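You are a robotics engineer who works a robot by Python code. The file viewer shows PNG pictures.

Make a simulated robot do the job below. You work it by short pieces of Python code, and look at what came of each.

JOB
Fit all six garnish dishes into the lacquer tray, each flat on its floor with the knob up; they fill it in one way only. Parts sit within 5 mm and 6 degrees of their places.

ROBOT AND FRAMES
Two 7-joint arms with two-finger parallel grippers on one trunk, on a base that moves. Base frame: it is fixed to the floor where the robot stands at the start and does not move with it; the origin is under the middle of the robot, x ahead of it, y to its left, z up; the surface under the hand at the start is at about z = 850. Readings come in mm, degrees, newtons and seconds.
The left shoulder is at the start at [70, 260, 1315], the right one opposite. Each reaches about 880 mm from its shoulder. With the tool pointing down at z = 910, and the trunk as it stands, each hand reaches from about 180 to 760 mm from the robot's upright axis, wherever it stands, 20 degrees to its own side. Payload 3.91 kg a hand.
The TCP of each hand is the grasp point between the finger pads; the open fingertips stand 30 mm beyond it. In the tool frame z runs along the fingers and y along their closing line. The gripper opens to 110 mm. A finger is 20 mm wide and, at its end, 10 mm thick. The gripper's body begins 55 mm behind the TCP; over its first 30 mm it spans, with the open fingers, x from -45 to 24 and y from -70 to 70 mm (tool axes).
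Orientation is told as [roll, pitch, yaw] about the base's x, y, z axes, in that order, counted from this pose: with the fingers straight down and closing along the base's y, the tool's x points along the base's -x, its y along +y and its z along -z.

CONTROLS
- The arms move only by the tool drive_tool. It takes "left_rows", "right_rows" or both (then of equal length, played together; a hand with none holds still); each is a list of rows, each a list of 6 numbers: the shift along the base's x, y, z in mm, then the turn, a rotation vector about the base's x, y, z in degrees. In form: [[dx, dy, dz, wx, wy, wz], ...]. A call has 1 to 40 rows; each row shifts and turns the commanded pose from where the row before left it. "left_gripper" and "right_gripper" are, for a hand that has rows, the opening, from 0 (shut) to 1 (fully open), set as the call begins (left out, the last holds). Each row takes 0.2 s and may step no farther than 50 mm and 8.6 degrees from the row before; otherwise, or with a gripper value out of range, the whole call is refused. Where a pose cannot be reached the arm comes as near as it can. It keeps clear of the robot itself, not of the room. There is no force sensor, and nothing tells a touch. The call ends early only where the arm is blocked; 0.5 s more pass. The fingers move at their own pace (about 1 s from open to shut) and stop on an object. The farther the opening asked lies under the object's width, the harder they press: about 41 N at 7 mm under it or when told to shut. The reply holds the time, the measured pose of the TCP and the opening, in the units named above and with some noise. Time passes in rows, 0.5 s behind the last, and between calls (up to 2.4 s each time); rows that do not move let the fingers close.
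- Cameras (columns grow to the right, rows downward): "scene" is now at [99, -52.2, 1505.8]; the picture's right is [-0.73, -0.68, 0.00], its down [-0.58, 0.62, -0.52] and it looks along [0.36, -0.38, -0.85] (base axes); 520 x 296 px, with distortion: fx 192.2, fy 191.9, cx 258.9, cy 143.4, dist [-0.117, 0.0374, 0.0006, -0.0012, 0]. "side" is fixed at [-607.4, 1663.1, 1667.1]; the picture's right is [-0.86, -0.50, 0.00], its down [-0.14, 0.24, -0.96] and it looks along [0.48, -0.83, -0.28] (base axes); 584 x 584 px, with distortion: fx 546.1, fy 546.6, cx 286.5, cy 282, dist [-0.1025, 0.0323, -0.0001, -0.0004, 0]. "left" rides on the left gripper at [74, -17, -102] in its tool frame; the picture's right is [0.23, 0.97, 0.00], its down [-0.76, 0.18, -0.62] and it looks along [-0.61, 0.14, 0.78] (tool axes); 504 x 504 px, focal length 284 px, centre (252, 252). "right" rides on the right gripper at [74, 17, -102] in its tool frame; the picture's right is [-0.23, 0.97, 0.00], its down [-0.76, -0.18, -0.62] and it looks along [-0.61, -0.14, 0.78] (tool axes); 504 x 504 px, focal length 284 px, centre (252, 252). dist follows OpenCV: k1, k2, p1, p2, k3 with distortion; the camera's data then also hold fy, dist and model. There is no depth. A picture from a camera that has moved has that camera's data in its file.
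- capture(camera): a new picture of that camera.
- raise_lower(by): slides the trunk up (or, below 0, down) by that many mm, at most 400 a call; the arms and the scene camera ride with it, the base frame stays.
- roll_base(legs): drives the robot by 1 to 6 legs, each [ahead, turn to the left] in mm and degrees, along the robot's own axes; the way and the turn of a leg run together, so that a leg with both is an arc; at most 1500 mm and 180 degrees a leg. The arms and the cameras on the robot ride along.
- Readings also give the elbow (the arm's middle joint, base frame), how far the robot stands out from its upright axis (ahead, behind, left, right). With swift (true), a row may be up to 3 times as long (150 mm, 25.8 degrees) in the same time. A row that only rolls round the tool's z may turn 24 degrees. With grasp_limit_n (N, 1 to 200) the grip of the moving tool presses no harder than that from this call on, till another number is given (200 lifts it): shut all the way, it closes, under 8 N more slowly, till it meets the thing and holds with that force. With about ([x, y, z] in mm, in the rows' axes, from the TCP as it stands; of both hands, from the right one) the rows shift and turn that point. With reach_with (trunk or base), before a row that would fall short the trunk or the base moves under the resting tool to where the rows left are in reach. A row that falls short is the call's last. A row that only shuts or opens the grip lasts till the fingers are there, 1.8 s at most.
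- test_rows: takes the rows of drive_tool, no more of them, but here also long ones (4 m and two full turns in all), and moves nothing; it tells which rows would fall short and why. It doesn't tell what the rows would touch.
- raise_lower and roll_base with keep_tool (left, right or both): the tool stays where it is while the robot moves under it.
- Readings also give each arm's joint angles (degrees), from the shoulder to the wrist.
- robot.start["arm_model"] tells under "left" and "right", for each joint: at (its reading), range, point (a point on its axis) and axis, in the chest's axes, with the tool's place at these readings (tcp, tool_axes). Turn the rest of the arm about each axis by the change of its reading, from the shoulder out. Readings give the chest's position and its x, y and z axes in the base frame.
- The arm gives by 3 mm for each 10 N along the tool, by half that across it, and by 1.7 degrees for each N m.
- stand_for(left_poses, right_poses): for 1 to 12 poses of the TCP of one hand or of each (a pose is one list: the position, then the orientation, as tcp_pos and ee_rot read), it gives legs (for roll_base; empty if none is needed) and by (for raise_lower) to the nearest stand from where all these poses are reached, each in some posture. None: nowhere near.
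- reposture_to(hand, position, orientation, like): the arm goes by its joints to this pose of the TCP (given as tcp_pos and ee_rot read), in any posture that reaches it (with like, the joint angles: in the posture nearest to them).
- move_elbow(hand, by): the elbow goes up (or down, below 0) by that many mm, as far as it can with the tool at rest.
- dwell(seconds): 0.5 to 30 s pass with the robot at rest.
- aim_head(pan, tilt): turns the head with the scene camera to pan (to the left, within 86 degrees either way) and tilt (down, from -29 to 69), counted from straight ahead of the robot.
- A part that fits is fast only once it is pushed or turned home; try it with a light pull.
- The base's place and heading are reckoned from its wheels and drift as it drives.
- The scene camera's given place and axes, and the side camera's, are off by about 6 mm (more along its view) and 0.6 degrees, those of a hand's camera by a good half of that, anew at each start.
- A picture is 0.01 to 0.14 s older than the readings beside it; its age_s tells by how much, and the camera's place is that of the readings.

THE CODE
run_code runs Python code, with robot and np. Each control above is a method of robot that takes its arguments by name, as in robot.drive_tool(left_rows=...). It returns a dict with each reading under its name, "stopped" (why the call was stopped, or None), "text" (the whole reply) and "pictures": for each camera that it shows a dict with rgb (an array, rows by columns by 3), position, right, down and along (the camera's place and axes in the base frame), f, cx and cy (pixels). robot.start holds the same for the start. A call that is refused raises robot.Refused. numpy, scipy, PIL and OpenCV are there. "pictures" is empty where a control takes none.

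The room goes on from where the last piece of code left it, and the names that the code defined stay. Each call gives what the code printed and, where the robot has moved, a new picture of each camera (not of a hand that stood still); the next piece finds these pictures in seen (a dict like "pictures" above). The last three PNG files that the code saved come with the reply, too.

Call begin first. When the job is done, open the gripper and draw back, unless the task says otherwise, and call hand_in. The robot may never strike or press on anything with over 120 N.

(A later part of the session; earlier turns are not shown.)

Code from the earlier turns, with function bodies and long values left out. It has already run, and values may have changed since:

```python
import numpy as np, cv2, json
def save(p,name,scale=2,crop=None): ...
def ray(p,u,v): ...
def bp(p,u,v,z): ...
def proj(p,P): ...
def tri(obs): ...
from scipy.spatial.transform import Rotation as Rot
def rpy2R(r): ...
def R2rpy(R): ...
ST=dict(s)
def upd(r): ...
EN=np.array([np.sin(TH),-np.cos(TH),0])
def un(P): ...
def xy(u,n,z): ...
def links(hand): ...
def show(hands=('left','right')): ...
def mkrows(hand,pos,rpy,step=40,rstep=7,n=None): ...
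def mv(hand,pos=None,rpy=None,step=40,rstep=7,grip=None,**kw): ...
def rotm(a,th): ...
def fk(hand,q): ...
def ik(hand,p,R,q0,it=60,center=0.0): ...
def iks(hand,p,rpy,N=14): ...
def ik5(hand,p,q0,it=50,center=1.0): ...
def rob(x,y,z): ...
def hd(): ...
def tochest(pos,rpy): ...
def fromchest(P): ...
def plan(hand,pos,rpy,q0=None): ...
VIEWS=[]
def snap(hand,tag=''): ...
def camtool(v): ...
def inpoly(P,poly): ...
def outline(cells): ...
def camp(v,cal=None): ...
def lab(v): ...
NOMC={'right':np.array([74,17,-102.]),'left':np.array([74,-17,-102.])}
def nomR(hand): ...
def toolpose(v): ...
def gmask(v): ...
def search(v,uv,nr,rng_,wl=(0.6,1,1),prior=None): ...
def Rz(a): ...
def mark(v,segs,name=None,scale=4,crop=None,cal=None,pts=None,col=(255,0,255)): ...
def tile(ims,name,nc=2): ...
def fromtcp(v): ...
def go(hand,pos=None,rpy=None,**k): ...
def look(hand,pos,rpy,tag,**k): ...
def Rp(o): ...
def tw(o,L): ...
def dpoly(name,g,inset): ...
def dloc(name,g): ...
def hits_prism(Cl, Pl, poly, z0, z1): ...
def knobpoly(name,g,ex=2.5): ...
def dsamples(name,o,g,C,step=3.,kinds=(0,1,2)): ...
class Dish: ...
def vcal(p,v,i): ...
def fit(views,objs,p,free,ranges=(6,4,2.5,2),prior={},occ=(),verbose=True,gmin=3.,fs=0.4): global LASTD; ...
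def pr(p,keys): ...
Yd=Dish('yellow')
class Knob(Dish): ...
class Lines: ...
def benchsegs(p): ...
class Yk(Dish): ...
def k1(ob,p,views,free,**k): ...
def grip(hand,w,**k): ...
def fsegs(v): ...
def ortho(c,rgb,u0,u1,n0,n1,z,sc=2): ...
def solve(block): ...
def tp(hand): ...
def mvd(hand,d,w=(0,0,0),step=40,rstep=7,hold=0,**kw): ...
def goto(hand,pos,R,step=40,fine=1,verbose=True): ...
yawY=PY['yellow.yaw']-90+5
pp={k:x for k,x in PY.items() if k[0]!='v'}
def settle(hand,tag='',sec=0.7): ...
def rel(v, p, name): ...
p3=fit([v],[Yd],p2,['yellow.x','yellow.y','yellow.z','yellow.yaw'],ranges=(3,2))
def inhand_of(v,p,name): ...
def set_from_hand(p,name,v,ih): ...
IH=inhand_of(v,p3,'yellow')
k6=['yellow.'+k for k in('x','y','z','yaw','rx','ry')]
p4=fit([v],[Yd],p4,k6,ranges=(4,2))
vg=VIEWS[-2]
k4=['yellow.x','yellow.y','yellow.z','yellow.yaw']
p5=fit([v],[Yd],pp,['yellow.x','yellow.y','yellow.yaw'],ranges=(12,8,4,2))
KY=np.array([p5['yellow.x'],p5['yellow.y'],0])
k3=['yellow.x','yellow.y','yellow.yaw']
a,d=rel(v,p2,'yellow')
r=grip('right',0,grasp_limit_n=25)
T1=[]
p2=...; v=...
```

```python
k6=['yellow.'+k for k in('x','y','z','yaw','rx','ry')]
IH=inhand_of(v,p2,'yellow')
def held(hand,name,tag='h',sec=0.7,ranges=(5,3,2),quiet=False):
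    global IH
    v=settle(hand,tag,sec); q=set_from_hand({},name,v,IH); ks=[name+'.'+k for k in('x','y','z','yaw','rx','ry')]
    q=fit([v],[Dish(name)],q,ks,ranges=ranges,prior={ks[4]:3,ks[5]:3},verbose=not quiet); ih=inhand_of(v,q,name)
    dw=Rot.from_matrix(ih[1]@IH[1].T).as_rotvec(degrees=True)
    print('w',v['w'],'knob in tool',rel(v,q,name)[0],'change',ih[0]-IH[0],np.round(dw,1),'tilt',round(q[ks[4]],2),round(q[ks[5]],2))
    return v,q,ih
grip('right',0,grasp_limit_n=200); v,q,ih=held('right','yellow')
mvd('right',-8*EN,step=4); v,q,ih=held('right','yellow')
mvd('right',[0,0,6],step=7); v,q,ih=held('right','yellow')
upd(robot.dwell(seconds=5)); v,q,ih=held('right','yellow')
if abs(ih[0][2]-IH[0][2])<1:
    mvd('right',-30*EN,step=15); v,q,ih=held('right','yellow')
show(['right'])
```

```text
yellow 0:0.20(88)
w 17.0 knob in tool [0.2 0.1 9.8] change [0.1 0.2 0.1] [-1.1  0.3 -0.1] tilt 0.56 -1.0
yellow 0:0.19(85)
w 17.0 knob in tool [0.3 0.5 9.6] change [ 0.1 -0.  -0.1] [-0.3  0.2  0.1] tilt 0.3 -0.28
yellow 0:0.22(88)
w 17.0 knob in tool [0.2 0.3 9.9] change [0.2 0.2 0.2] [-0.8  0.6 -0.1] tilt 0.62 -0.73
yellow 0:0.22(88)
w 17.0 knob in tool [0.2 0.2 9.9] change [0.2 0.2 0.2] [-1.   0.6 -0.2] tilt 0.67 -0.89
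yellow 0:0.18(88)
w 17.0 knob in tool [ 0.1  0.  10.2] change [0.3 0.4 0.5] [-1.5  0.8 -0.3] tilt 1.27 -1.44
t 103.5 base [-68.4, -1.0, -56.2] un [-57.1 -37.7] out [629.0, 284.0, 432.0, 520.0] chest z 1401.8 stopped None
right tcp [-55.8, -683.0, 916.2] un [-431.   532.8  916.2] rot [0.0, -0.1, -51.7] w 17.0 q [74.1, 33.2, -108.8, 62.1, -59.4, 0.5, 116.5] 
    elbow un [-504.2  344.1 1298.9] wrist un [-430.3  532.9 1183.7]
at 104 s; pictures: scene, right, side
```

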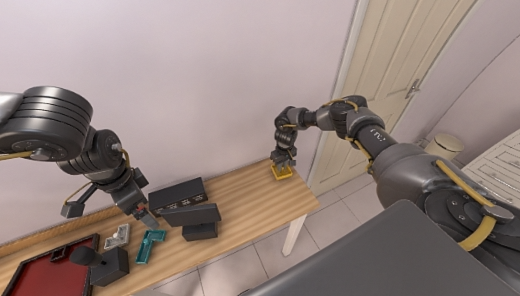

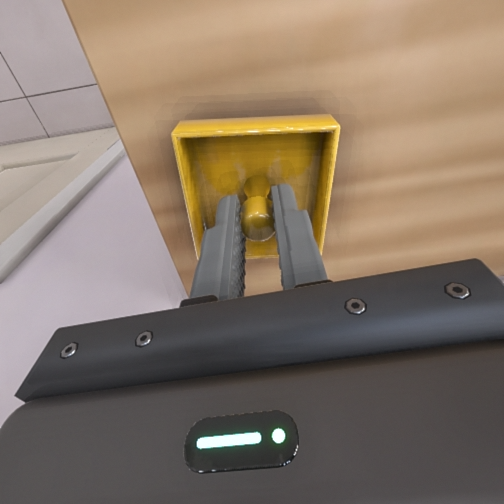

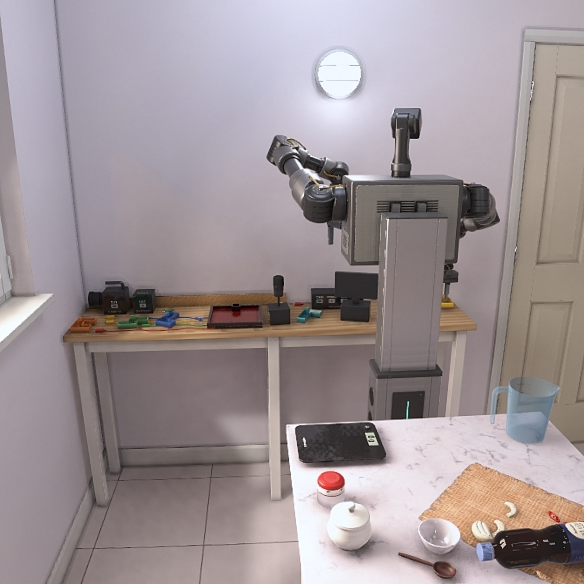

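```python
def slip(va,vb,name,q):
    # image shift of the held dish between two views
    c=camp(va); S=Dish(name).segs(q); n=len(S)//3; m=np.zeros((504,504),np.uint8); cv2.fillPoly(m,[proj(c,S[2*n:,0]).astype(np.int32)],1); m&=~gmask(va)
    a=cv2.cvtColor(va['rgb'],cv2.COLOR_RGB2GRAY).astype(np.float32);b=cv2.cvtColor(vb['rgb'],cv2.COLOR_RGB2GRAY).astype(np.float32)
    try: return np.round(cv2.findTransformECC(a,b,np.eye(2,3,dtype=np.float32),cv2.MOTION_TRANSLATION,(3,50,1e-4),m,3)[1][:,2],2).tolist()
    except Exception as e: return 'lost'
va,qa=v,q
mvd('right',-50*EN,step=25); v,q,ih=held('right','yellow'); print(slip(va,v,'yellow',qa))
if v['w']>15:
    mvd('right',[0,0,20],step=10); v,q,ih=held('right','yellow'); print(slip(va,v,'yellow',qa))
if v['w']>15:
    mvd('right',[0,0,-20],step=20); v,q,ih=held('right','yellow'); print(slip(va,v,'yellow',qa))
    mvd('right',[0,0,20],step=20); v,q,ih=held('right','yellow'); print(slip(va,v,'yellow',qa))
show(['right'])
```

```text
yellow 0:0.23(88)
w 17.0 knob in tool [0.3 0.7 9.8] change [0.2 0.  0.1] [-0.1  0.4  0. ] tilt 0.52 -0.0
[0.10000000149011612, -0.05000000074505806]
yellow 0:0.18(88)
w 17.0 knob in tool [ 0.2  0.3 10.2] change [0.  0.3 0.5] [-1.   0.2 -0.1] tilt 0.44 -0.98
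[0.15000000596046448, 0.07999999821186066]
yellow 0:0.21(88)
w 17.0 knob in tool [0.3 0.7 9.7] change [0.2 0.  0. ] [-0.   0.4  0.1] tilt 0.45 0.01
[0.07000000029802322, -0.03999999910593033]
yellow 0:0.18(88)
w 17.0 knob in tool [ 0.2  0.3 10.3] change [-0.   0.3  0.6] [-0.9  0.2 -0.1] tilt 0.35 -0.81
[0.18000000715255737, 0.949999988079071]
t 110.1 base [-68.4, -1.0, -56.2] un [-57.1 -37.7] out [589.0, 284.0, 432.0, 568.0] chest z 1398.7 stopped None
right tcp [-85.1, -642.9, 935.6] un [-432.6  483.1  935.6] rot [0.0, -0.1, -51.7] w 17.0 q [75.9, 41.6, -107.5, 80.7, -61.7, -6.3, 124.4] 
    elbow un [-550.3  316.4 1318.3] wrist un [-438.7  488.5 1203.7]
at 110 s; pictures: scene, right, side
```

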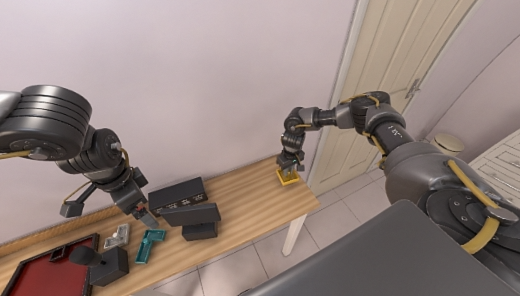

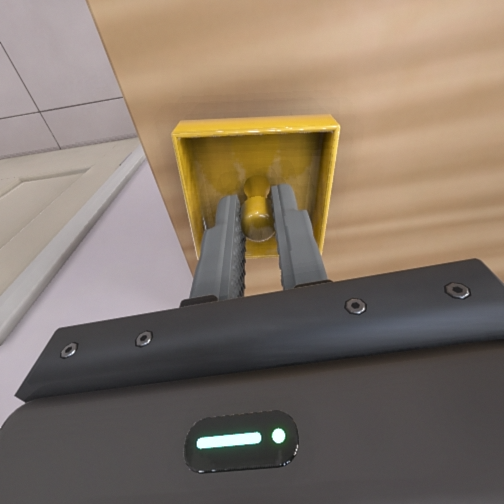

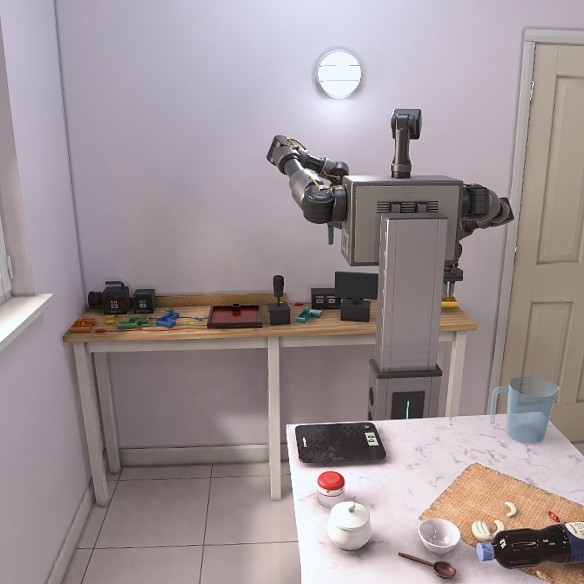

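```python
mvd('right',[0,0,100],step=20); print(ST['right_grip_width'])
mvd('right',np.array([0,0,150])-40*EN,step=25); print(ST['right_grip_width']); show(['right'])
t,R=tp('right'); tg=rob(440,-150,1200); print(plan('right',tg,[0,0,hd()+60]))
goto('right',tg,[0,0,hd()+60],fine=0,step=25); v,q,ih=held('right','yellow'); show()
```

```text
17.0
17.0
t 113.6 base [-68.4, -1.0, -56.2] un [-57.1 -37.7] out [540.0, 284.0, 432.0, 607.0] chest z 1400.6 stopped None
right tcp [-105.0, -608.8, 1183.9] un [-429.8  443.8 1183.9] rot [0.0, -0.1, -51.7] w 17.0 q [116.2, 48.7, -120.7, 110.2, -74.3, 12.3, 143.8] 
    elbow un [-589.2  275.1 1504.2] wrist un [-421.8  429.3 1451.1]
(array([ 115.4,   21.1, -112.4,  121.2,  -67. ,   13.8,  128.1]), np.float64(0.0), 17, array([-431.9,  359.5, 1546.1]), array([-213.3,  382.8, 1465.2]))
goto err [-0.7 -0.5 -0.9] [0.31, -0.15, 0.03]
yellow 0:0.22(88)
w 17.0 knob in tool [ 0.2  0.9 10.2] change [-0.5  0.2  0.5] [ 0.1 -0.5 -0.1] tilt -0.33 0.3
t 116.6 base [-68.4, -1.0, -56.2] un [-57.1 -37.7] out [502.0, 284.0, 432.0, 440.0] chest z 1400.2 stopped None
left tcp [286.5, -282.1, 1199.3] un [  77.7  394.5 1199.3] rot [-0.2, 0.2, -126.2] w 110.0 q [116.1, 19.7, -112.4, 123.0, -66.0, 13.7, 121.4] 
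    elbow un [ 299.9  372.4 1547.7] wrist un [  80.3  376.4 1465.7]
right tcp [50.9, -450.4, 1199.7] un [-211.8  400.8 1199.7] rot [-0.2, 0.2, 3.9] w 17.0 q [114.8, 21.2, -111.0, 121.3, -68.5, 13.7, 128.2] 
    elbow un [-432.   362.5 1541. ] wrist un [-212.   381.9 1466.3]
at 117 s; pictures: scene, right, side
```

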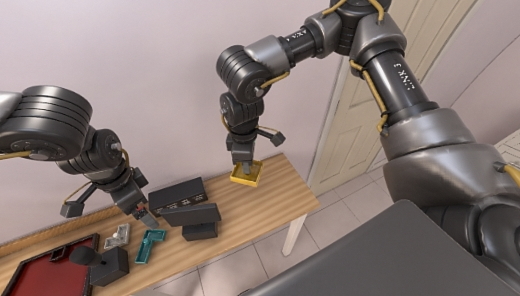

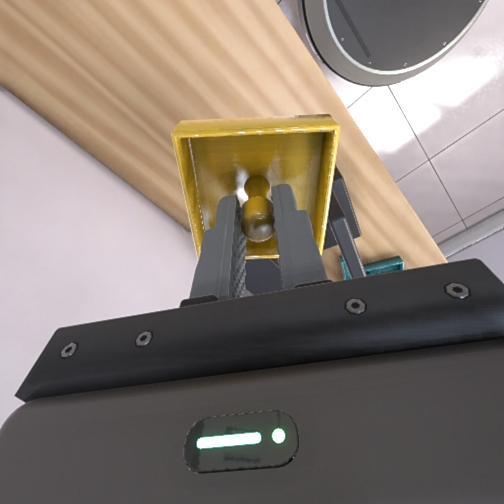

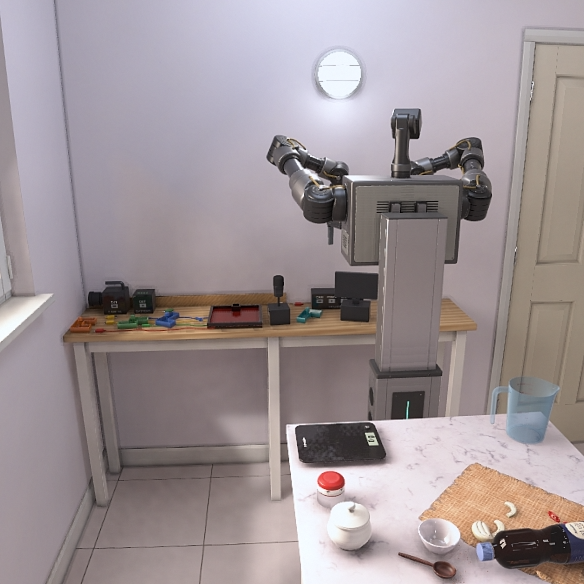

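```python
r=upd(robot.roll_base(legs=[[0,89.5]])); show([]); print(ST['right_grip_width'])
r=upd(robot.roll_base(legs=[[300,0]])); show(); 
upd(robot.aim_head(pan=-12,tilt=38)); hp=robot.capture(camera='scene')['pictures']['scene']; save(hp,'a.png',3)
```

```text
t 120.9 base [-69.0, -1.0, 34.6] un [-57.6 -38.1] out [502.0, 284.0, 432.0, 440.0] chest z 1400.2 stopped None
17.0
t 123.2 base [179.4, 169.3, 34.5] un [243.6 -38.8] out [499.0, 284.0, 433.0, 439.0] chest z 1399.7 stopped None
left tcp [452.1, 527.7, 1199.9] un [ 670.9 -181.2 1199.9] rot [0.1, 0.2, -35.6] w 110.0 q [116.0, 19.7, -112.4, 123.1, -66.0, 13.7, 121.4] 
    elbow un [ 647.  -402.8 1552.6] wrist un [ 652.7 -184.8 1465.4]
right tcp [623.6, 296.9, 1201.4] un [ 682.5  106.1 1201.4] rot [-0.5, 0.2, 94.5] w 17.0 q [114.7, 21.1, -110.9, 121.3, -68.6, 13.7, 128.2] 
    elbow un [ 649.1  326.5 1543.1] wrist un [ 662.3  106.7 1466.4]
at 124 s; pictures: scene, right, left, side, a.png
```

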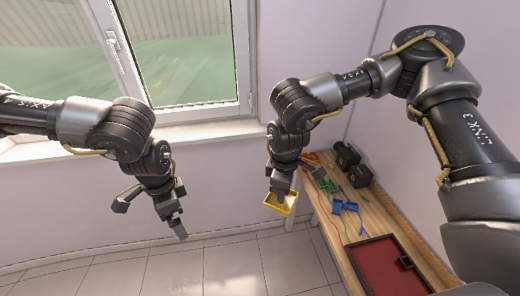

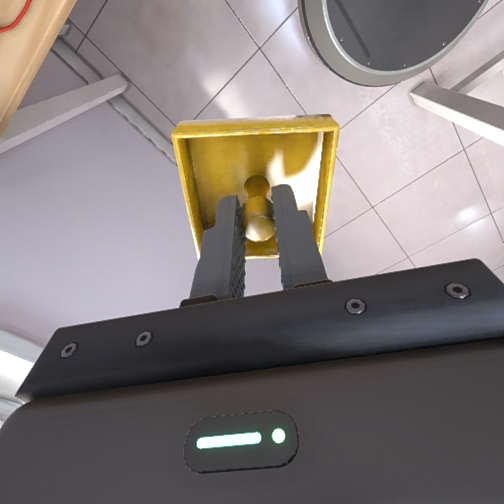

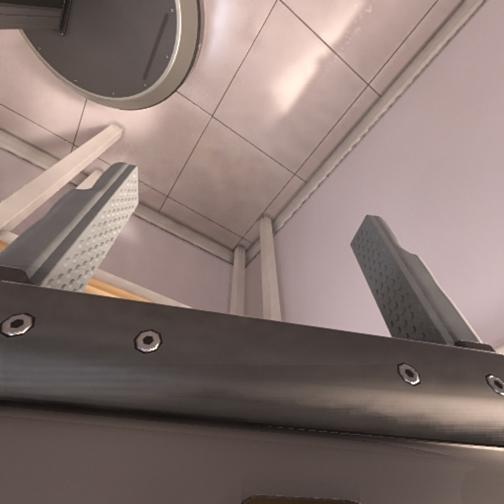

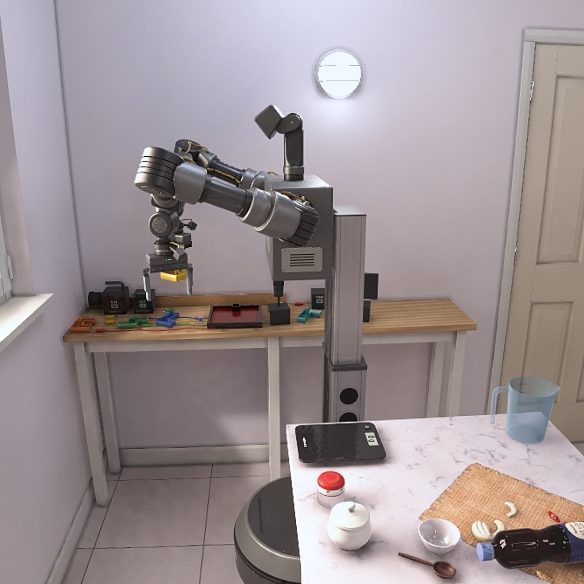

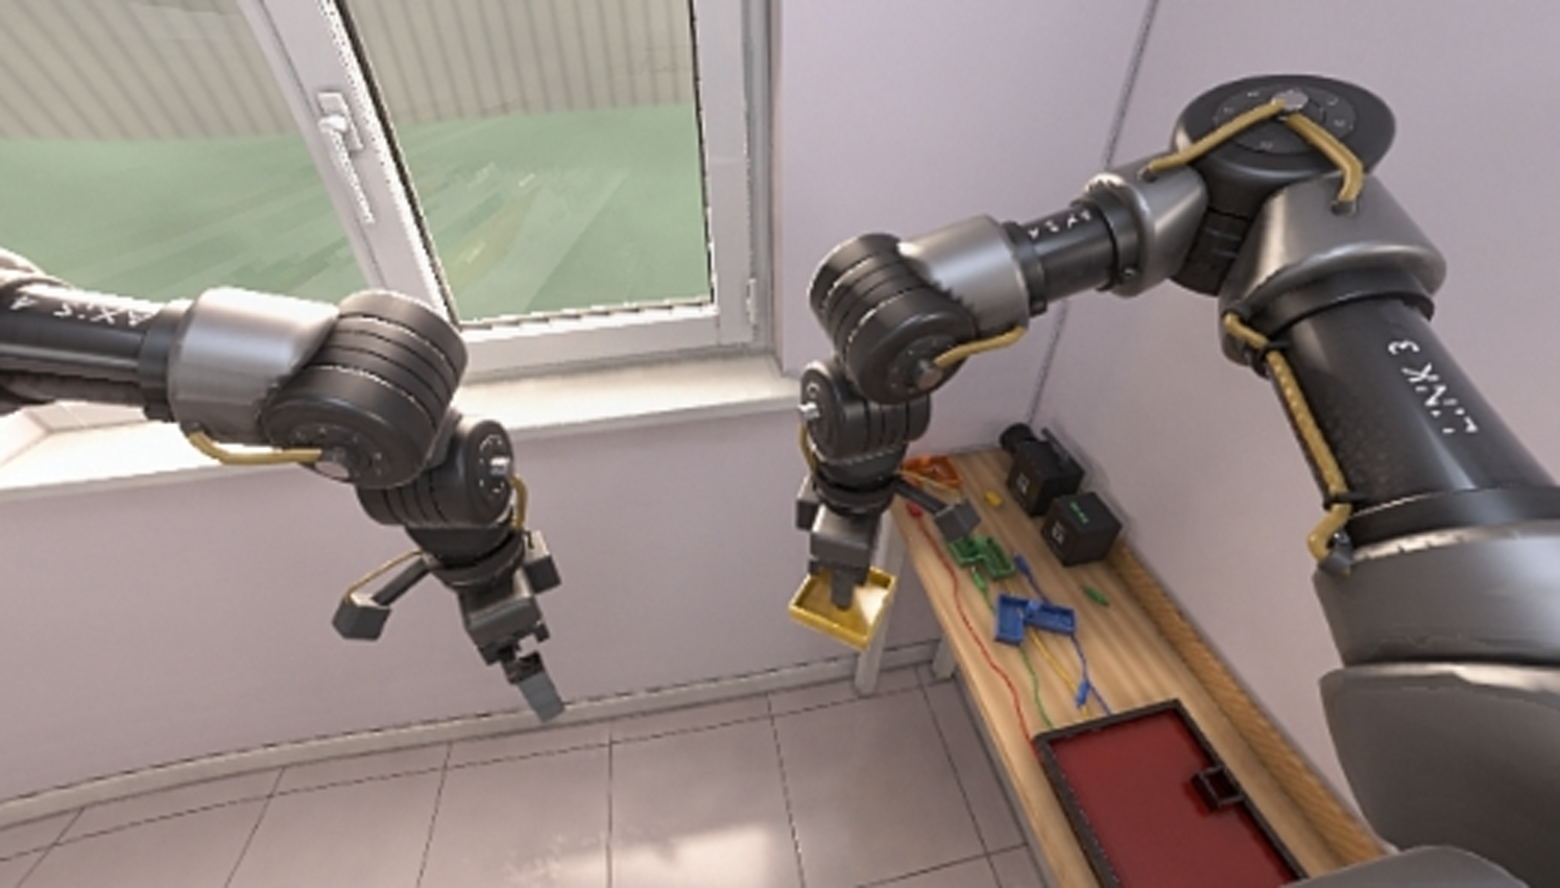

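```python
vl=snap('left','w'); c=camp(vl)
save(vl,'a.png',3,(0,0,504,320))
print('side skirting',[un(bp(c,a,b,0)) for a,b in [(463,0),(378,92),(303,178),(246,238)]])
print('back skirting',[un(bp(c,a,b,0)) for a,b in [(0,128),(140,202),(230,247)]])
print('head skirting',[un(bp(hp,a/3,b/3,0)) for a,b in [(280,768),(610,732),(850,680)]])
print('bench front',[un(bp(hp,a/3,b/3,850)) for a,b in [(895,520),(960,675),(1058,887)]],'end',un(bp(hp,990/3,450/3,850)))
print('tray',[un(bp(hp,a/3,b/3,875)) for a,b in [(1033,735),(1178,698)]])
```

```text
side skirting [array([1196.6, -702.2,    0. ]), array([1170.4, -351.2,    0. ]), array([1153.9,  100.7,    0. ]), array([1115.8,  554.7,    0. ])]
back skirting [array([-97.8, 648.3,   0. ]), array([537.3, 663.1,   0. ]), array([1073. ,  659.5,    0. ])]
head skirting [array([ 1222.3, -1234.7,    -0. ]), array([1167.1, -331.7,    0. ]), array([1183.9,  371.6,    0. ])]
bench front [array([1043.2,  338.6,  850. ]), array([734.1, 322. , 850. ]), array([466.8, 319.5, 850. ])] end [1188.6  610.3  850. ]
tray [array([621.2, 367.8, 875. ]), array([614.5, 593.8, 875. ])]
at 124 s; pictures: a.png
```

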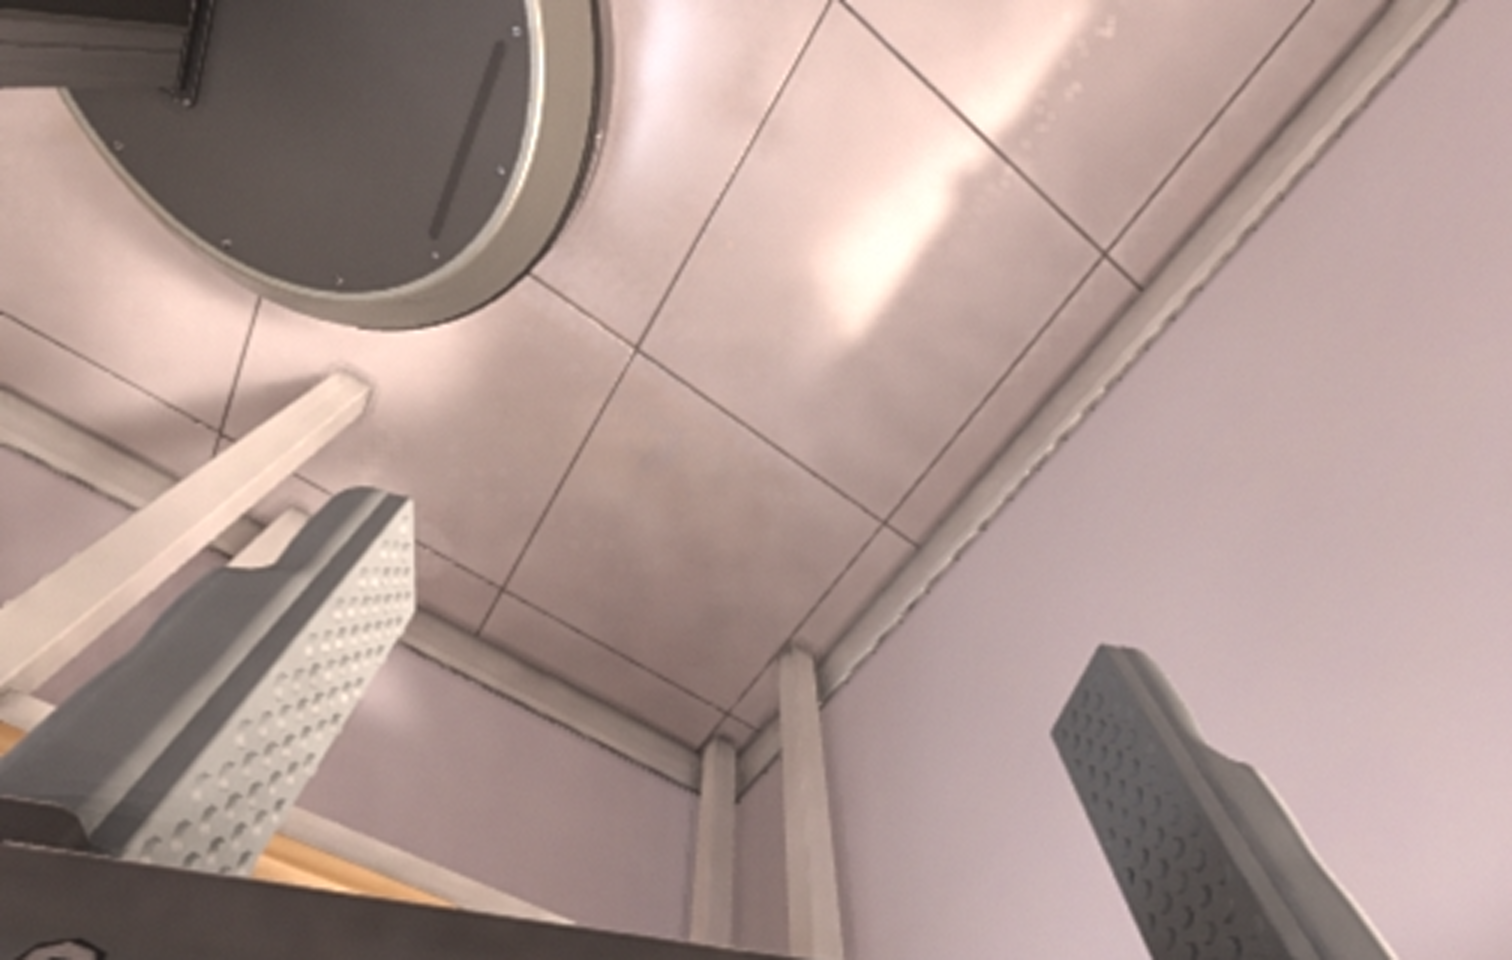

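```python
r=upd(robot.roll_base(legs=[[240,-2]])); show([])
r=upd(robot.roll_base(legs=[[0,-72]])); show()
upd(robot.aim_head(pan=0,tilt=50)); hp=robot.capture(camera='scene')['pictures']['scene']; save(hp,'a.png',3)
```

```text
t 126.9 base [382.0, 310.6, 31.9] un [490.6 -41.3] out [502.0, 284.0, 432.0, 439.0] chest z 1399.0 stopped None
t 130.6 base [381.9, 307.1, -40.7] un [488.5 -38.5] out [502.0, 284.0, 433.0, 439.0] chest z 1399.0 stopped None
left tcp [803.1, 131.5, 1197.9] un [ 737.5  343.9 1197.9] rot [-0.1, 0.3, -110.6] w 110.0 q [116.0, 19.7, -112.4, 123.0, -66.1, 13.7, 121.4] 
    elbow un [ 940.8  258.6 1550. ] wrist un [ 735.2  324.6 1463.8]
right tcp [622.9, -92.2, 1200.6] un [ 462.6  427.2 1200.6] rot [-0.3, 0.4, 19.5] w 17.0 q [114.7, 21.2, -110.8, 121.4, -68.7, 13.7, 128.3] 
    elbow un [ 236.4  447.6 1539.2] wrist un [ 455.5  408.4 1465.2]
at 132 s; pictures: scene, right, left, side, a.png
```

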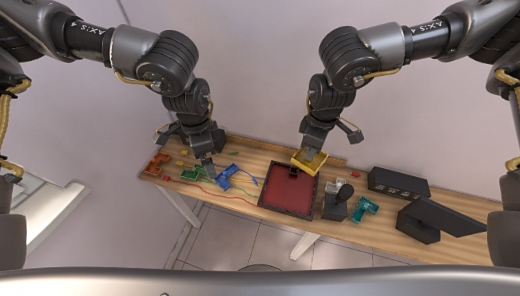

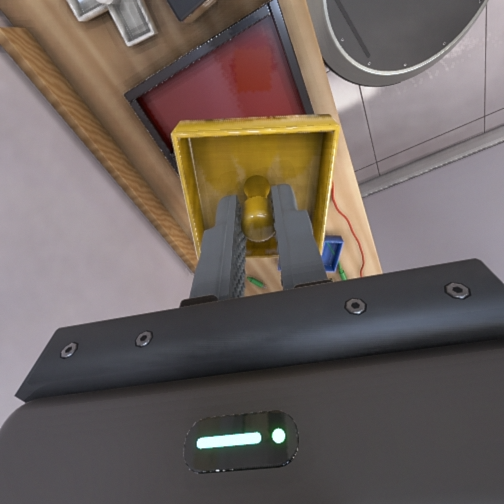

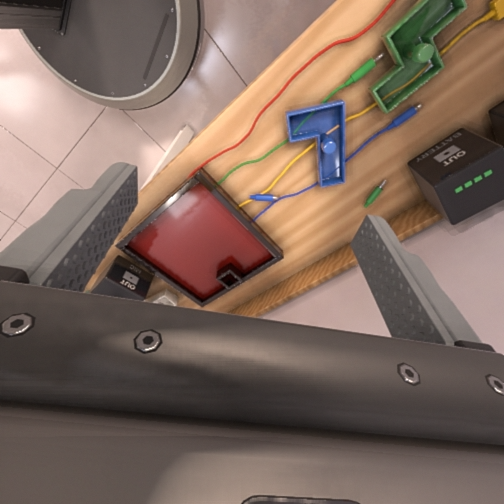

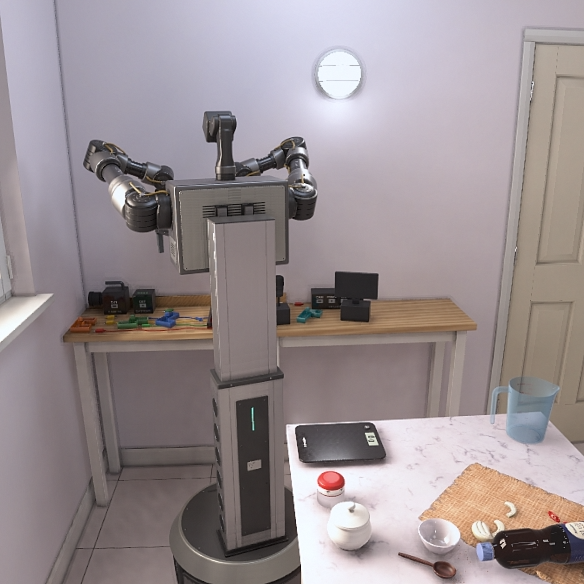

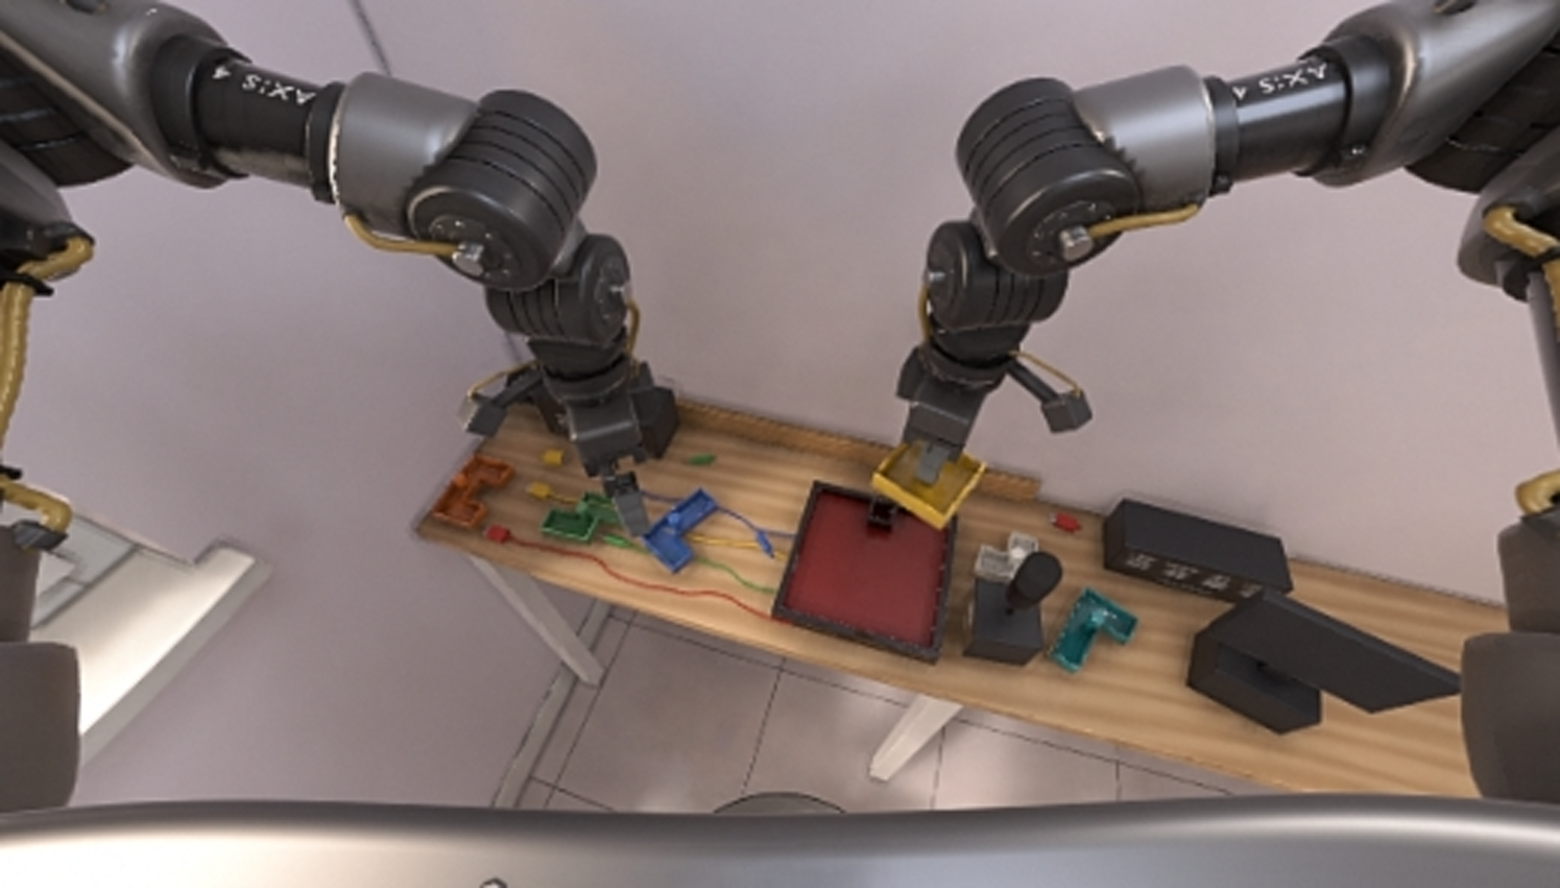

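```python
vl=settle('left','t'); vr=snap('right','t'); cl=camp(vl); cr=camp(vr)
save(vl,'a.png',5,(95,150,305,320))
for a,b in [(199,169),(284,257),(203,305),(116,247)]: print('tray L',un(bp(cl,a,b,878)))
for a,b in [(124,96),(277,-2)]: print('tray R',un(bp(cr,a,b,878)))
for a,b in [(772,605),(813,481),(938,652)]: print('tray H',un(bp(hp,a/3,b/3,878)))
print('mic top',un(bp(hp,1042/3,570/3,1055)),'mic foot',un(bp(hp,1008/3,607/3,925)))
print('monitor',un(bp(hp,1262/3,590/3,1050)),un(bp(hp,1460/3,680/3,1050)))
```

```text
tray L [610.5 360.  878. ]
tray L [601.  587.5 878. ]
tray L [380.1 577.8 878. ]
tray L [379.4 358.3 878. ]
tray R [377.1 579.3 878. ]
tray R [385.1 355.9 878. ]
tray H [609.3 383.  878. ]
tray H [601.7 591.6 878. ]
tray H [389.5 374.5 878. ]
mic top [ 322.1  418.4 1055. ] mic foot [317.5 433.7 925. ]
monitor [  77.6  454.5 1050. ] [ -87.3  401.8 1050. ]
at 132 s; pictures: scene, side, a.png
```

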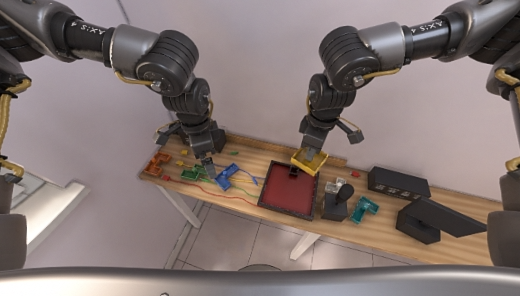

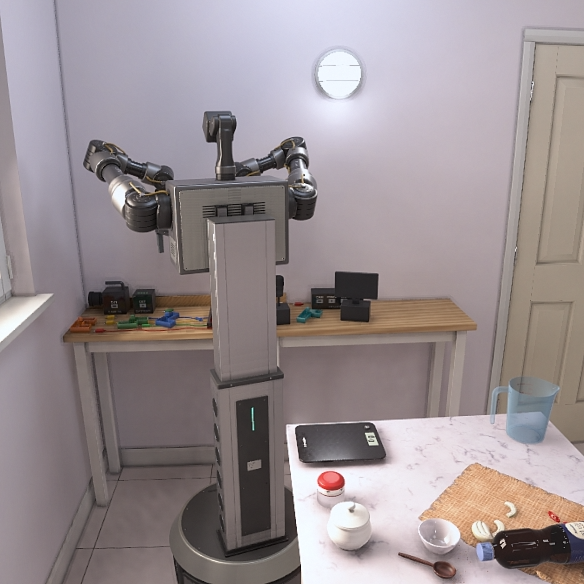

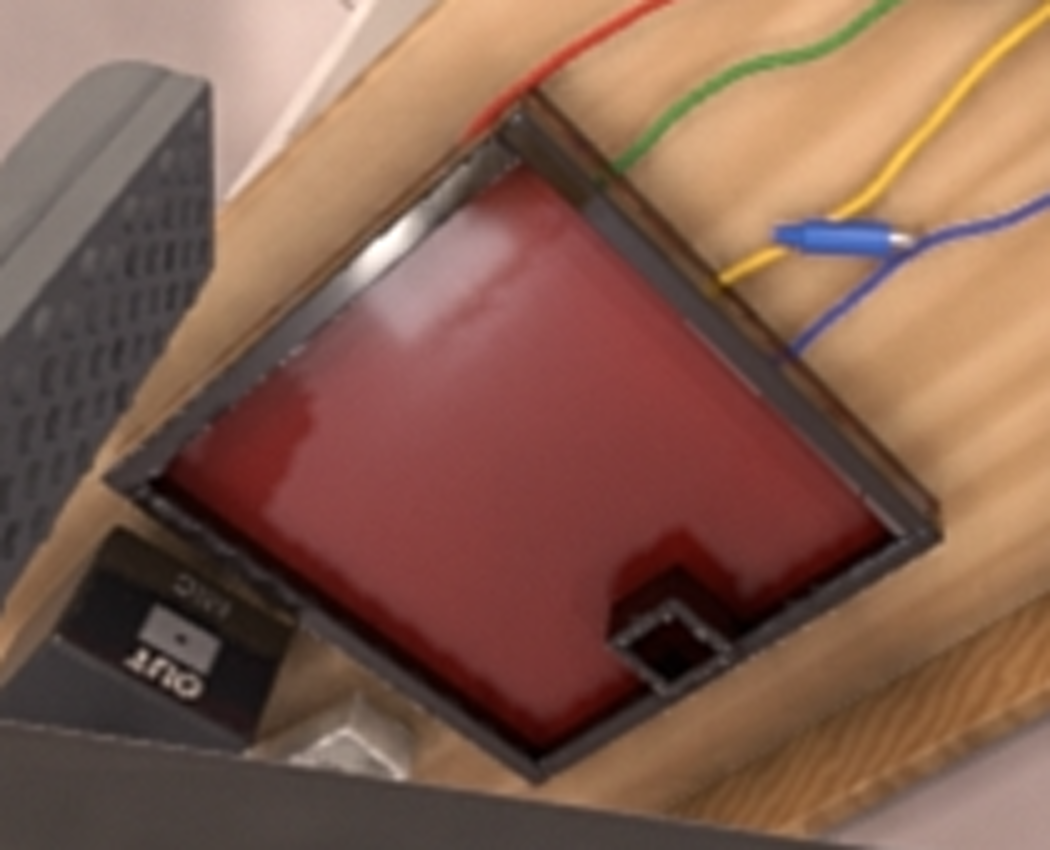

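```python
OBS={'mic':('cap',(316,420,900),(316,420,1045),24),'micbase':('box',(268,372,850),(366,468,930)),'wall':('box',(-2000,660,0),(2000,900,3000)),'side':('box',(1182,-2000,0),(1500,900,3000)),
 'sill':('box',(1135,-1300,1050),(1300,180,1100)),'mon':('box',(-110,380,850),(85,475,1055)),'rec':('box',(-90,545,850),(180,660,945)),'batt':('box',(850,540,850),(950,660,950)),'cam':('box',(960,540,850),(1182,660,1010)),'board':('box',(260,635,850),(900,660,900))}
def handpts(hand,w=44):
    P=[]
    def box(x0,x1,y0,y1,z0,z1):
        for x in np.linspace(x0,x1,5):
            for y in np.linspace(y0,y1,7):
                for z in np.linspace(z0,z1,3): P.append((x,y,z))
    box(-45,24,-70,70,-85,-55); box(-60,40,-55,55,-135,-85); box(-10,10,-w/2-18,w/2+18,-55,30)
    c=NOMC[hand]; box(c[0]-22,c[0]+32,c[1]-27,c[1]+27,-140,-85)
    for a in np.arange(0,6.28,0.5):
        for z in (-140,-190,-260,-320): P.append((60*np.cos(a),60*np.sin(a),z))
    return np.array(P,float)
def clear(hand,pos,R,w=44):
    if np.shape(R)==(3,): R=rpy2R(R)
    Q=un(handpts(hand,w)@R.T+np.asarray(pos)); out={}
    for k,o in OBS.items():
        a,b=np.array(o[1],float),np.array(o[2],float)
        if o[0]=='cap': s_=np.clip((Q-a)@(b-a)/((b-a)@(b-a)),0,1); d=np.linalg.norm(Q-a-s_[:,None]*(b-a),axis=1)-o[3]
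        else: d=np.linalg.norm(np.maximum(np.maximum(a-Q,Q-b),0),axis=1)
        out[k]=d.min()
    k=min(out,key=out.get); return round(out[k]),k
def pathclear(hand,pos,R,w=44,start=None):
    if np.shape(R)==(3,): R=rpy2R(R)
    t0,Ra=(np.array(ST[hand+'_tcp_pos']),rpy2R(ST[hand+'_ee_rot'])) if start is None else start; rv=Rot.from_matrix(R@Ra.T).as_rotvec()
    return min(clear(hand,t0+(np.asarray(pos)-t0)*s_,Rot.from_rotvec(rv*s_).as_matrix()@Ra,w) for s_ in np.linspace(0,1,16))
def safe(hand,pos,R,need=20,step=25,fine=0,verbose=False):
    if np.shape(R)==(3,): R=rpy2R(R)
    c=pathclear(hand,pos,R,ST[hand+'_grip_width']); pl=plan(hand,pos,R2rpy(R))
    if verbose or c[0]<need or pl[1]>1: print('clear',c,'plan',pl)
    assert c[0]>=need and pl[1]<=1.5,'unsafe'
    return goto(hand,pos,R,step=step,fine=fine,verbose=verbose)
W=-57.0; TV=[]
for (u,n,z,yaw) in [(520,470,1110,40),(510,500,1030,35),(560,540,1000,35),(470,550,1000,50)]:
    safe('right',xy(u,n,z),[0,0,W+yaw],verbose=True); TV.append(settle('right','t'))
tile([v['rgb'][:340] for v in TV],'a.png',2); show(['right'])
```

```text
clear (109, 'wall') plan (array([  99.7,   13.2, -110.4,  101.2,  -70.4,    5.8,  153.6]), np.float64(0.0), 14, array([ 296.5,  471.2, 1451.4]), array([ 518.3,  462.5, 1377.1]))
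goto err [0.1 0.7 0.5] [0.01, -0.32, -0.04]
clear (80, 'wall') plan (array([  87.6,   14.4, -108. ,   89.3,  -71.3,   -2.1,  146.3]), np.float64(0.0), 13, array([ 290.1,  474.5, 1372.8]), array([ 510. ,  502.9, 1297.4]))
goto err [0.8 1.5 1.4] [-0.02, 0.29, -0.07]
clear (40, 'wall') plan (array([  82. ,    4.9, -104.9,   65.2,  -72.5,   -0.8,  132.6]), np.float64(0.0), 11, array([ 351.7,  459.6, 1337.6]), array([ 559.7,  541.1, 1267.5]))
goto err [ 0.5 -1.8 -2. ] [0.01, 0.25, -0.03]
clear (28, 'wall') plan (array([  83.5,   18. , -107.9,   78.4,  -69.3,   -2.2,  117.3]), np.float64(0.0), 15, array([ 265.3,  473.5, 1350.6]), array([ 469.3,  552.9, 1267.4]))
goto err [-1.3 -0.4  1.4] [0.12, -0.27, 0.54]
t 141.0 base [381.9, 307.1, -40.7] un [488.5 -38.5] out [614.0, 284.0, 432.0, 408.0] chest z 1408.2 stopped None
right tcp [700.5, -188.7, 999.0] un [472.3 550.6 999. ] rot [-0.1, 0.3, -7.3] w 17.0 q [90.7, 14.0, -125.0, 80.7, -55.9, 6.0, 124.9] 
    elbow un [ 285.7  477.9 1392.5] wrist un [ 474.5  541.5 1267.9]
at 141 s; pictures: scene, right, side, a.png
```

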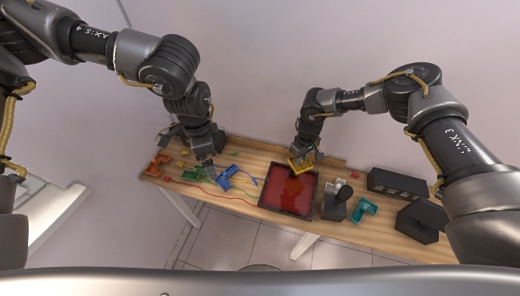

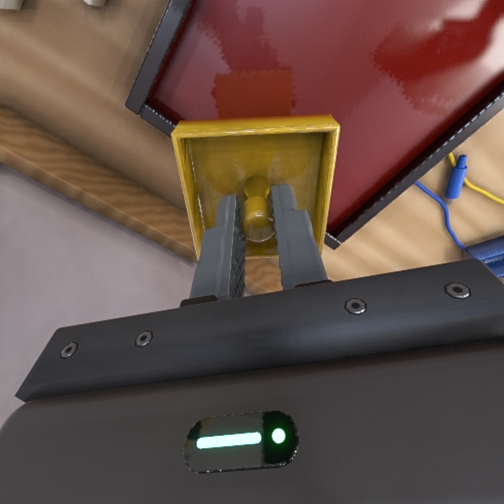

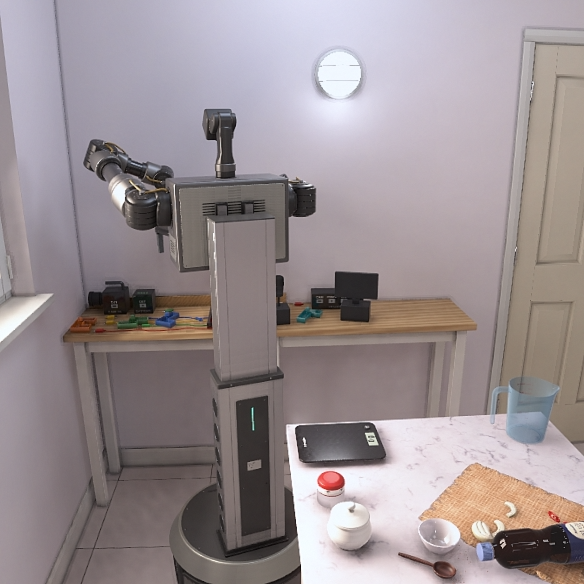

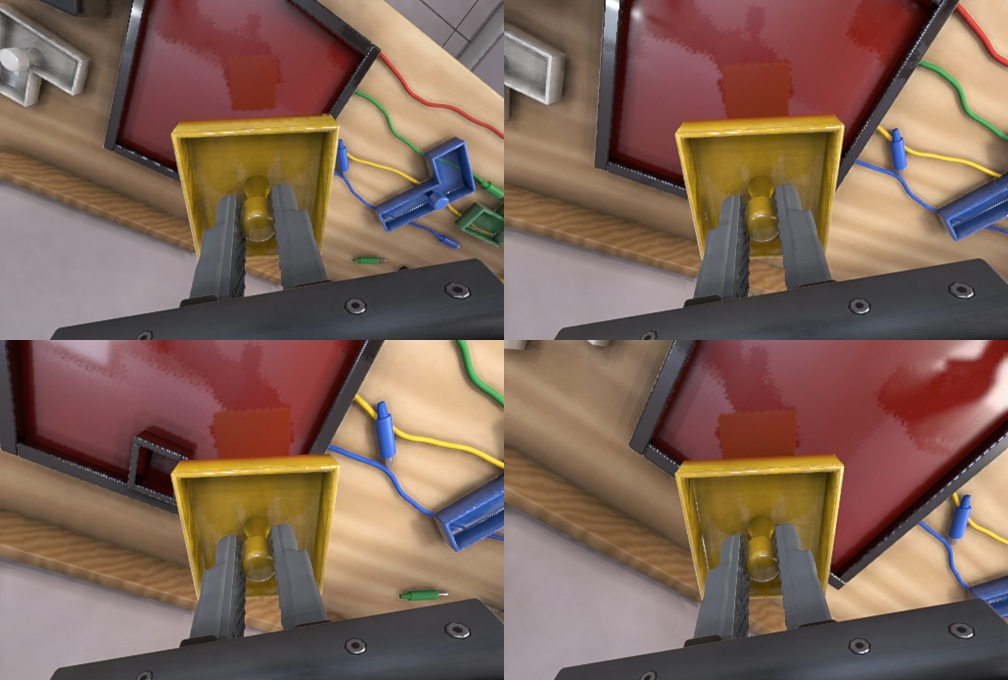

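```python
def gam(im,g=0.6): return (255*(im/255.)**g).astype(np.uint8)
def crop(v,x,y,w=100,h=100,sc=6,g=0.6): return cv2.resize(gam(np.ascontiguousarray(v['rgb'][y:y+h,x:x+w]),g),None,fx=sc,fy=sc,interpolation=cv2.INTER_CUBIC)
tile([crop(TV[0],90,100,sc=5),crop(TV[1],75,110,sc=5),crop(TV[2],0,50,sc=5),crop(TV[2],110,75,sc=5),crop(TV[3],110,50,sc=5),crop(TV[3],310,170,sc=5)],'a.png',3)
```

```text
at 141 s; pictures: a.png
```

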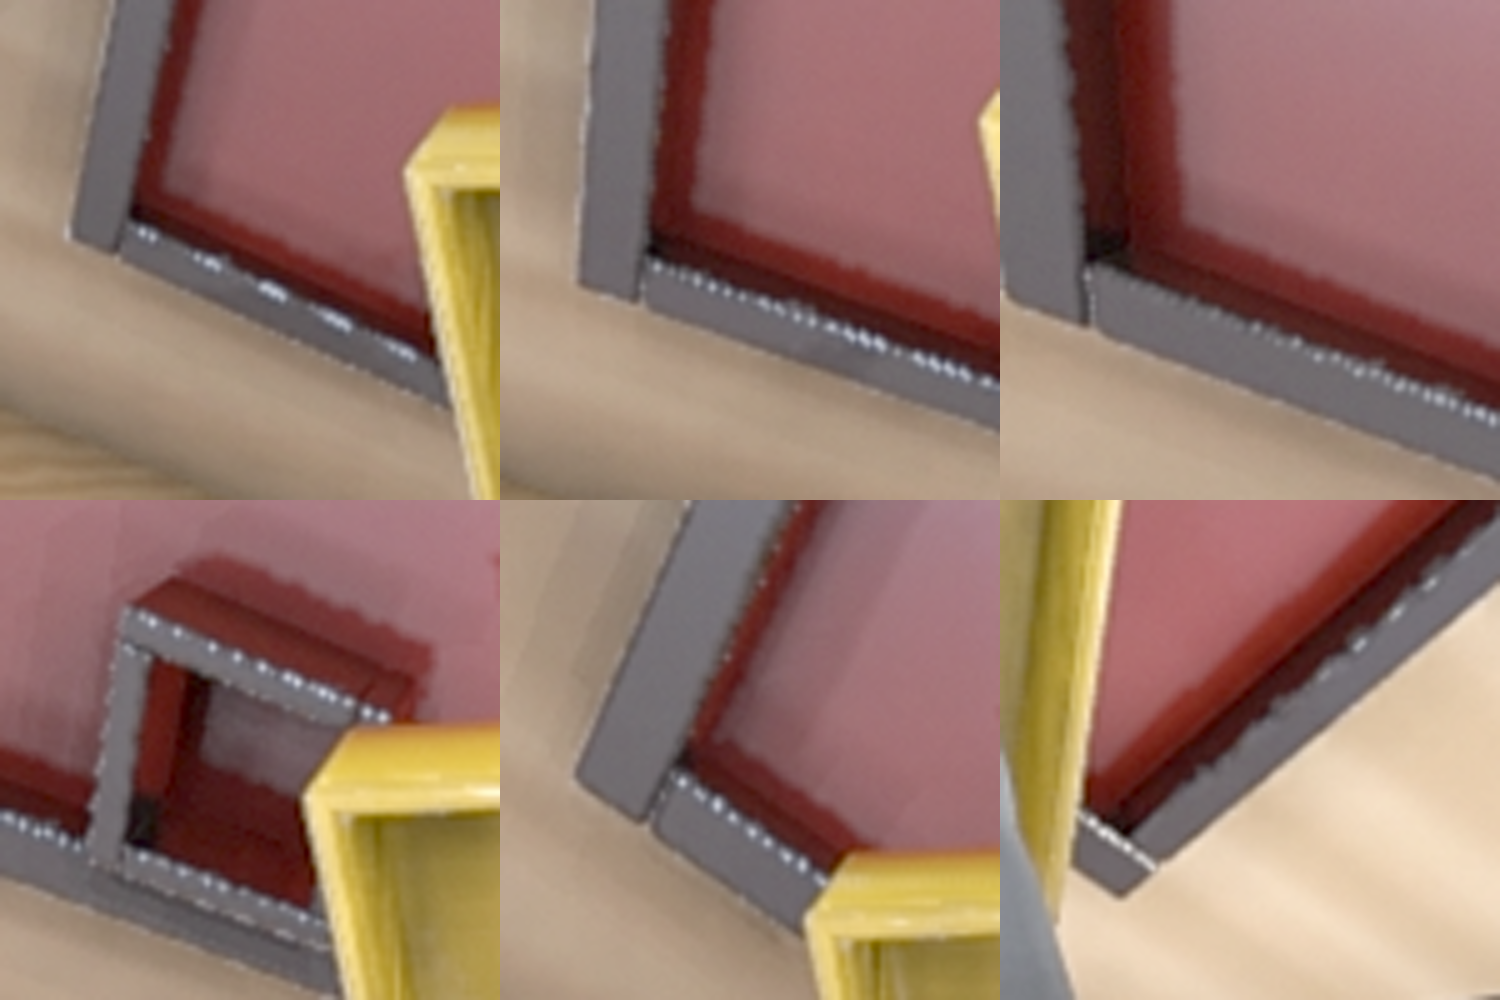

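```python
T=dict(ta=111.,tb=101.,cz=3.,ca=19.5,cb=15.5,cy=80.,fz=-16.)
def sq(h,z,c=(0,0)):
    Q=np.array([[-h,-h],[h,-h],[h,h],[-h,h]])+c; return np.stack([np.c_[Q,np.full(4,z)],np.c_[np.roll(Q,-1,0),np.full(4,z)]],1)
class Tray:
    key='tray'; wl=(0.8,1,1)
    def __init__(s,parts=(0,1,3)): s.parts=parts
    def o(s,p): return {k:p.get('tray.'+k,0.) for k in('x','y','z','yaw','rx','ry')}
    def loc(s,p):
        g={k:p.get(k,T[k]) for k in T}; return np.concatenate([sq(g['ta'],0),sq(g['tb'],0),sq(g['tb'],g['fz']),sq(g['ca'],g['cz'],(0,g['cy'])),sq(g['cb'],g['cz'],(0,g['cy']))])
    def segs(s,p): return tw(s.o(p),s.loc(p).reshape(-1,3)).reshape(-1,2,3)
    def samples(s,p,C):
        S=s.loc(p); o=s.o(p); Cl=(C-np.array([o['x'],o['y'],o['z']]))@Rp(o); I=[];Tt=[]
        for k,(a,b) in enumerate(S):
            d=b-a; l=np.linalg.norm(d); no=np.array([d[1],-d[0],0])/l; fr=no@(Cl-a)>0; part=k//4
            if part not in s.parts: continue
            if part in(0,2) and fr: continue
            if part==3 and k%4==2: continue
            t=np.arange(4,l-3.9,4 if part<3 else 3)/l
            if part<3 and k%4==2: t=t[np.abs(t-0.5)*l>34]
            I+=[k]*len(t);Tt+=list(t)
        return np.array(I),np.array(Tt)
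    def hides(s,p,C,Pw):
        o=s.o(p);R=Rp(o);t=np.array([o['x'],o['y'],o['z']]); Cl=(C-t)@R;Pl=(Pw-t)@R; g={k:p.get(k,T[k]) for k in T}
        s_=(0-Pl[:,2])/(Cl[2]-Pl[:,2]); Q=Pl+(Cl-Pl)*s_[:,None]; h=(s_>0)&(np.abs(Q[:,:2]).max(1)>g['tb']-1.5)&(np.abs(Pl[:,:2]).max(1)<g['ta']+1)
        return h|hits_prism(Cl,Pl,sq(g['ca']+1,0,(0,g['cy']))[:,0,:2],g['fz'],g['cz'])
def maskheld(v,name,ih):
    v.pop('gm',None); m=gmask(v).astype(np.uint8); q=set_from_hand({},name,v,ih); S=Dish(name).segs(q); n=len(S)//3; c=camp(v)
    A=proj(c,S[:n,0]);B=proj(c,S[n:2*n,0]); mm=np.zeros_like(m)
    for s_ in np.linspace(0,1,12): cv2.fillPoly(mm,[np.round(A+(B-A)*s_).astype(np.int32)],1)
    return dict(v,gm=(m|cv2.dilate(mm,np.ones((11,11),np.uint8)))>0)
IHY=IH; Tr=Tray()
TVm=[maskheld(v,'yellow',IH) for v in TV+[vr]]
X=xy(491,470,0); pt={'tray.x':X[0],'tray.y':X[1],'tray.z':874.,'tray.yaw':33.-180,'ta':111.,'tb':101.}
tk=['tray.x','tray.y','tray.z','tray.yaw']
tile([mark(v,Tr.segs(pt),scale=1.5,crop=np.array([0,0,504,300])) for v in TVm[:4]],'a.png')
pt=fit(TVm,[Tray((0,))],pt,tk,ranges=(12,8,6,4),gmin=8); pr(pt,tk)
pt=fit(TVm,[Tray((0,1))],pt,tk+['ta','tb'],ranges=(4,3,2)); pr(pt,tk+['ta','tb']); print(un([pt['tray.x'],pt['tray.y'],pt['tray.z']]))
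tile([mark(v,Tr.segs(pt),scale=1.5,crop=np.array([0,0,504,300]),col=(0,255,0)) for v in TVm[:4]],'b.png')
```

```text
tray 0:0.23(46) 1:0.15(62) 2:0.77(23) 3:0.41(44) 4:0.21(36)
tray.x=670.64, tray.y=-112.72, tray.z=877.38, tray.yaw=-147.92
tray 0:0.38(168) 1:0.23(154) 2:0.20(80) 3:0.24(125) 4:0.43(194)
tray.x=671.02, tray.y=-113.26, tray.z=875.51, tray.yaw=-147.86, ta=111.97, tb=101.24
[490.5 471.7 875.5]
at 141 s; pictures: a.png, b.png
```

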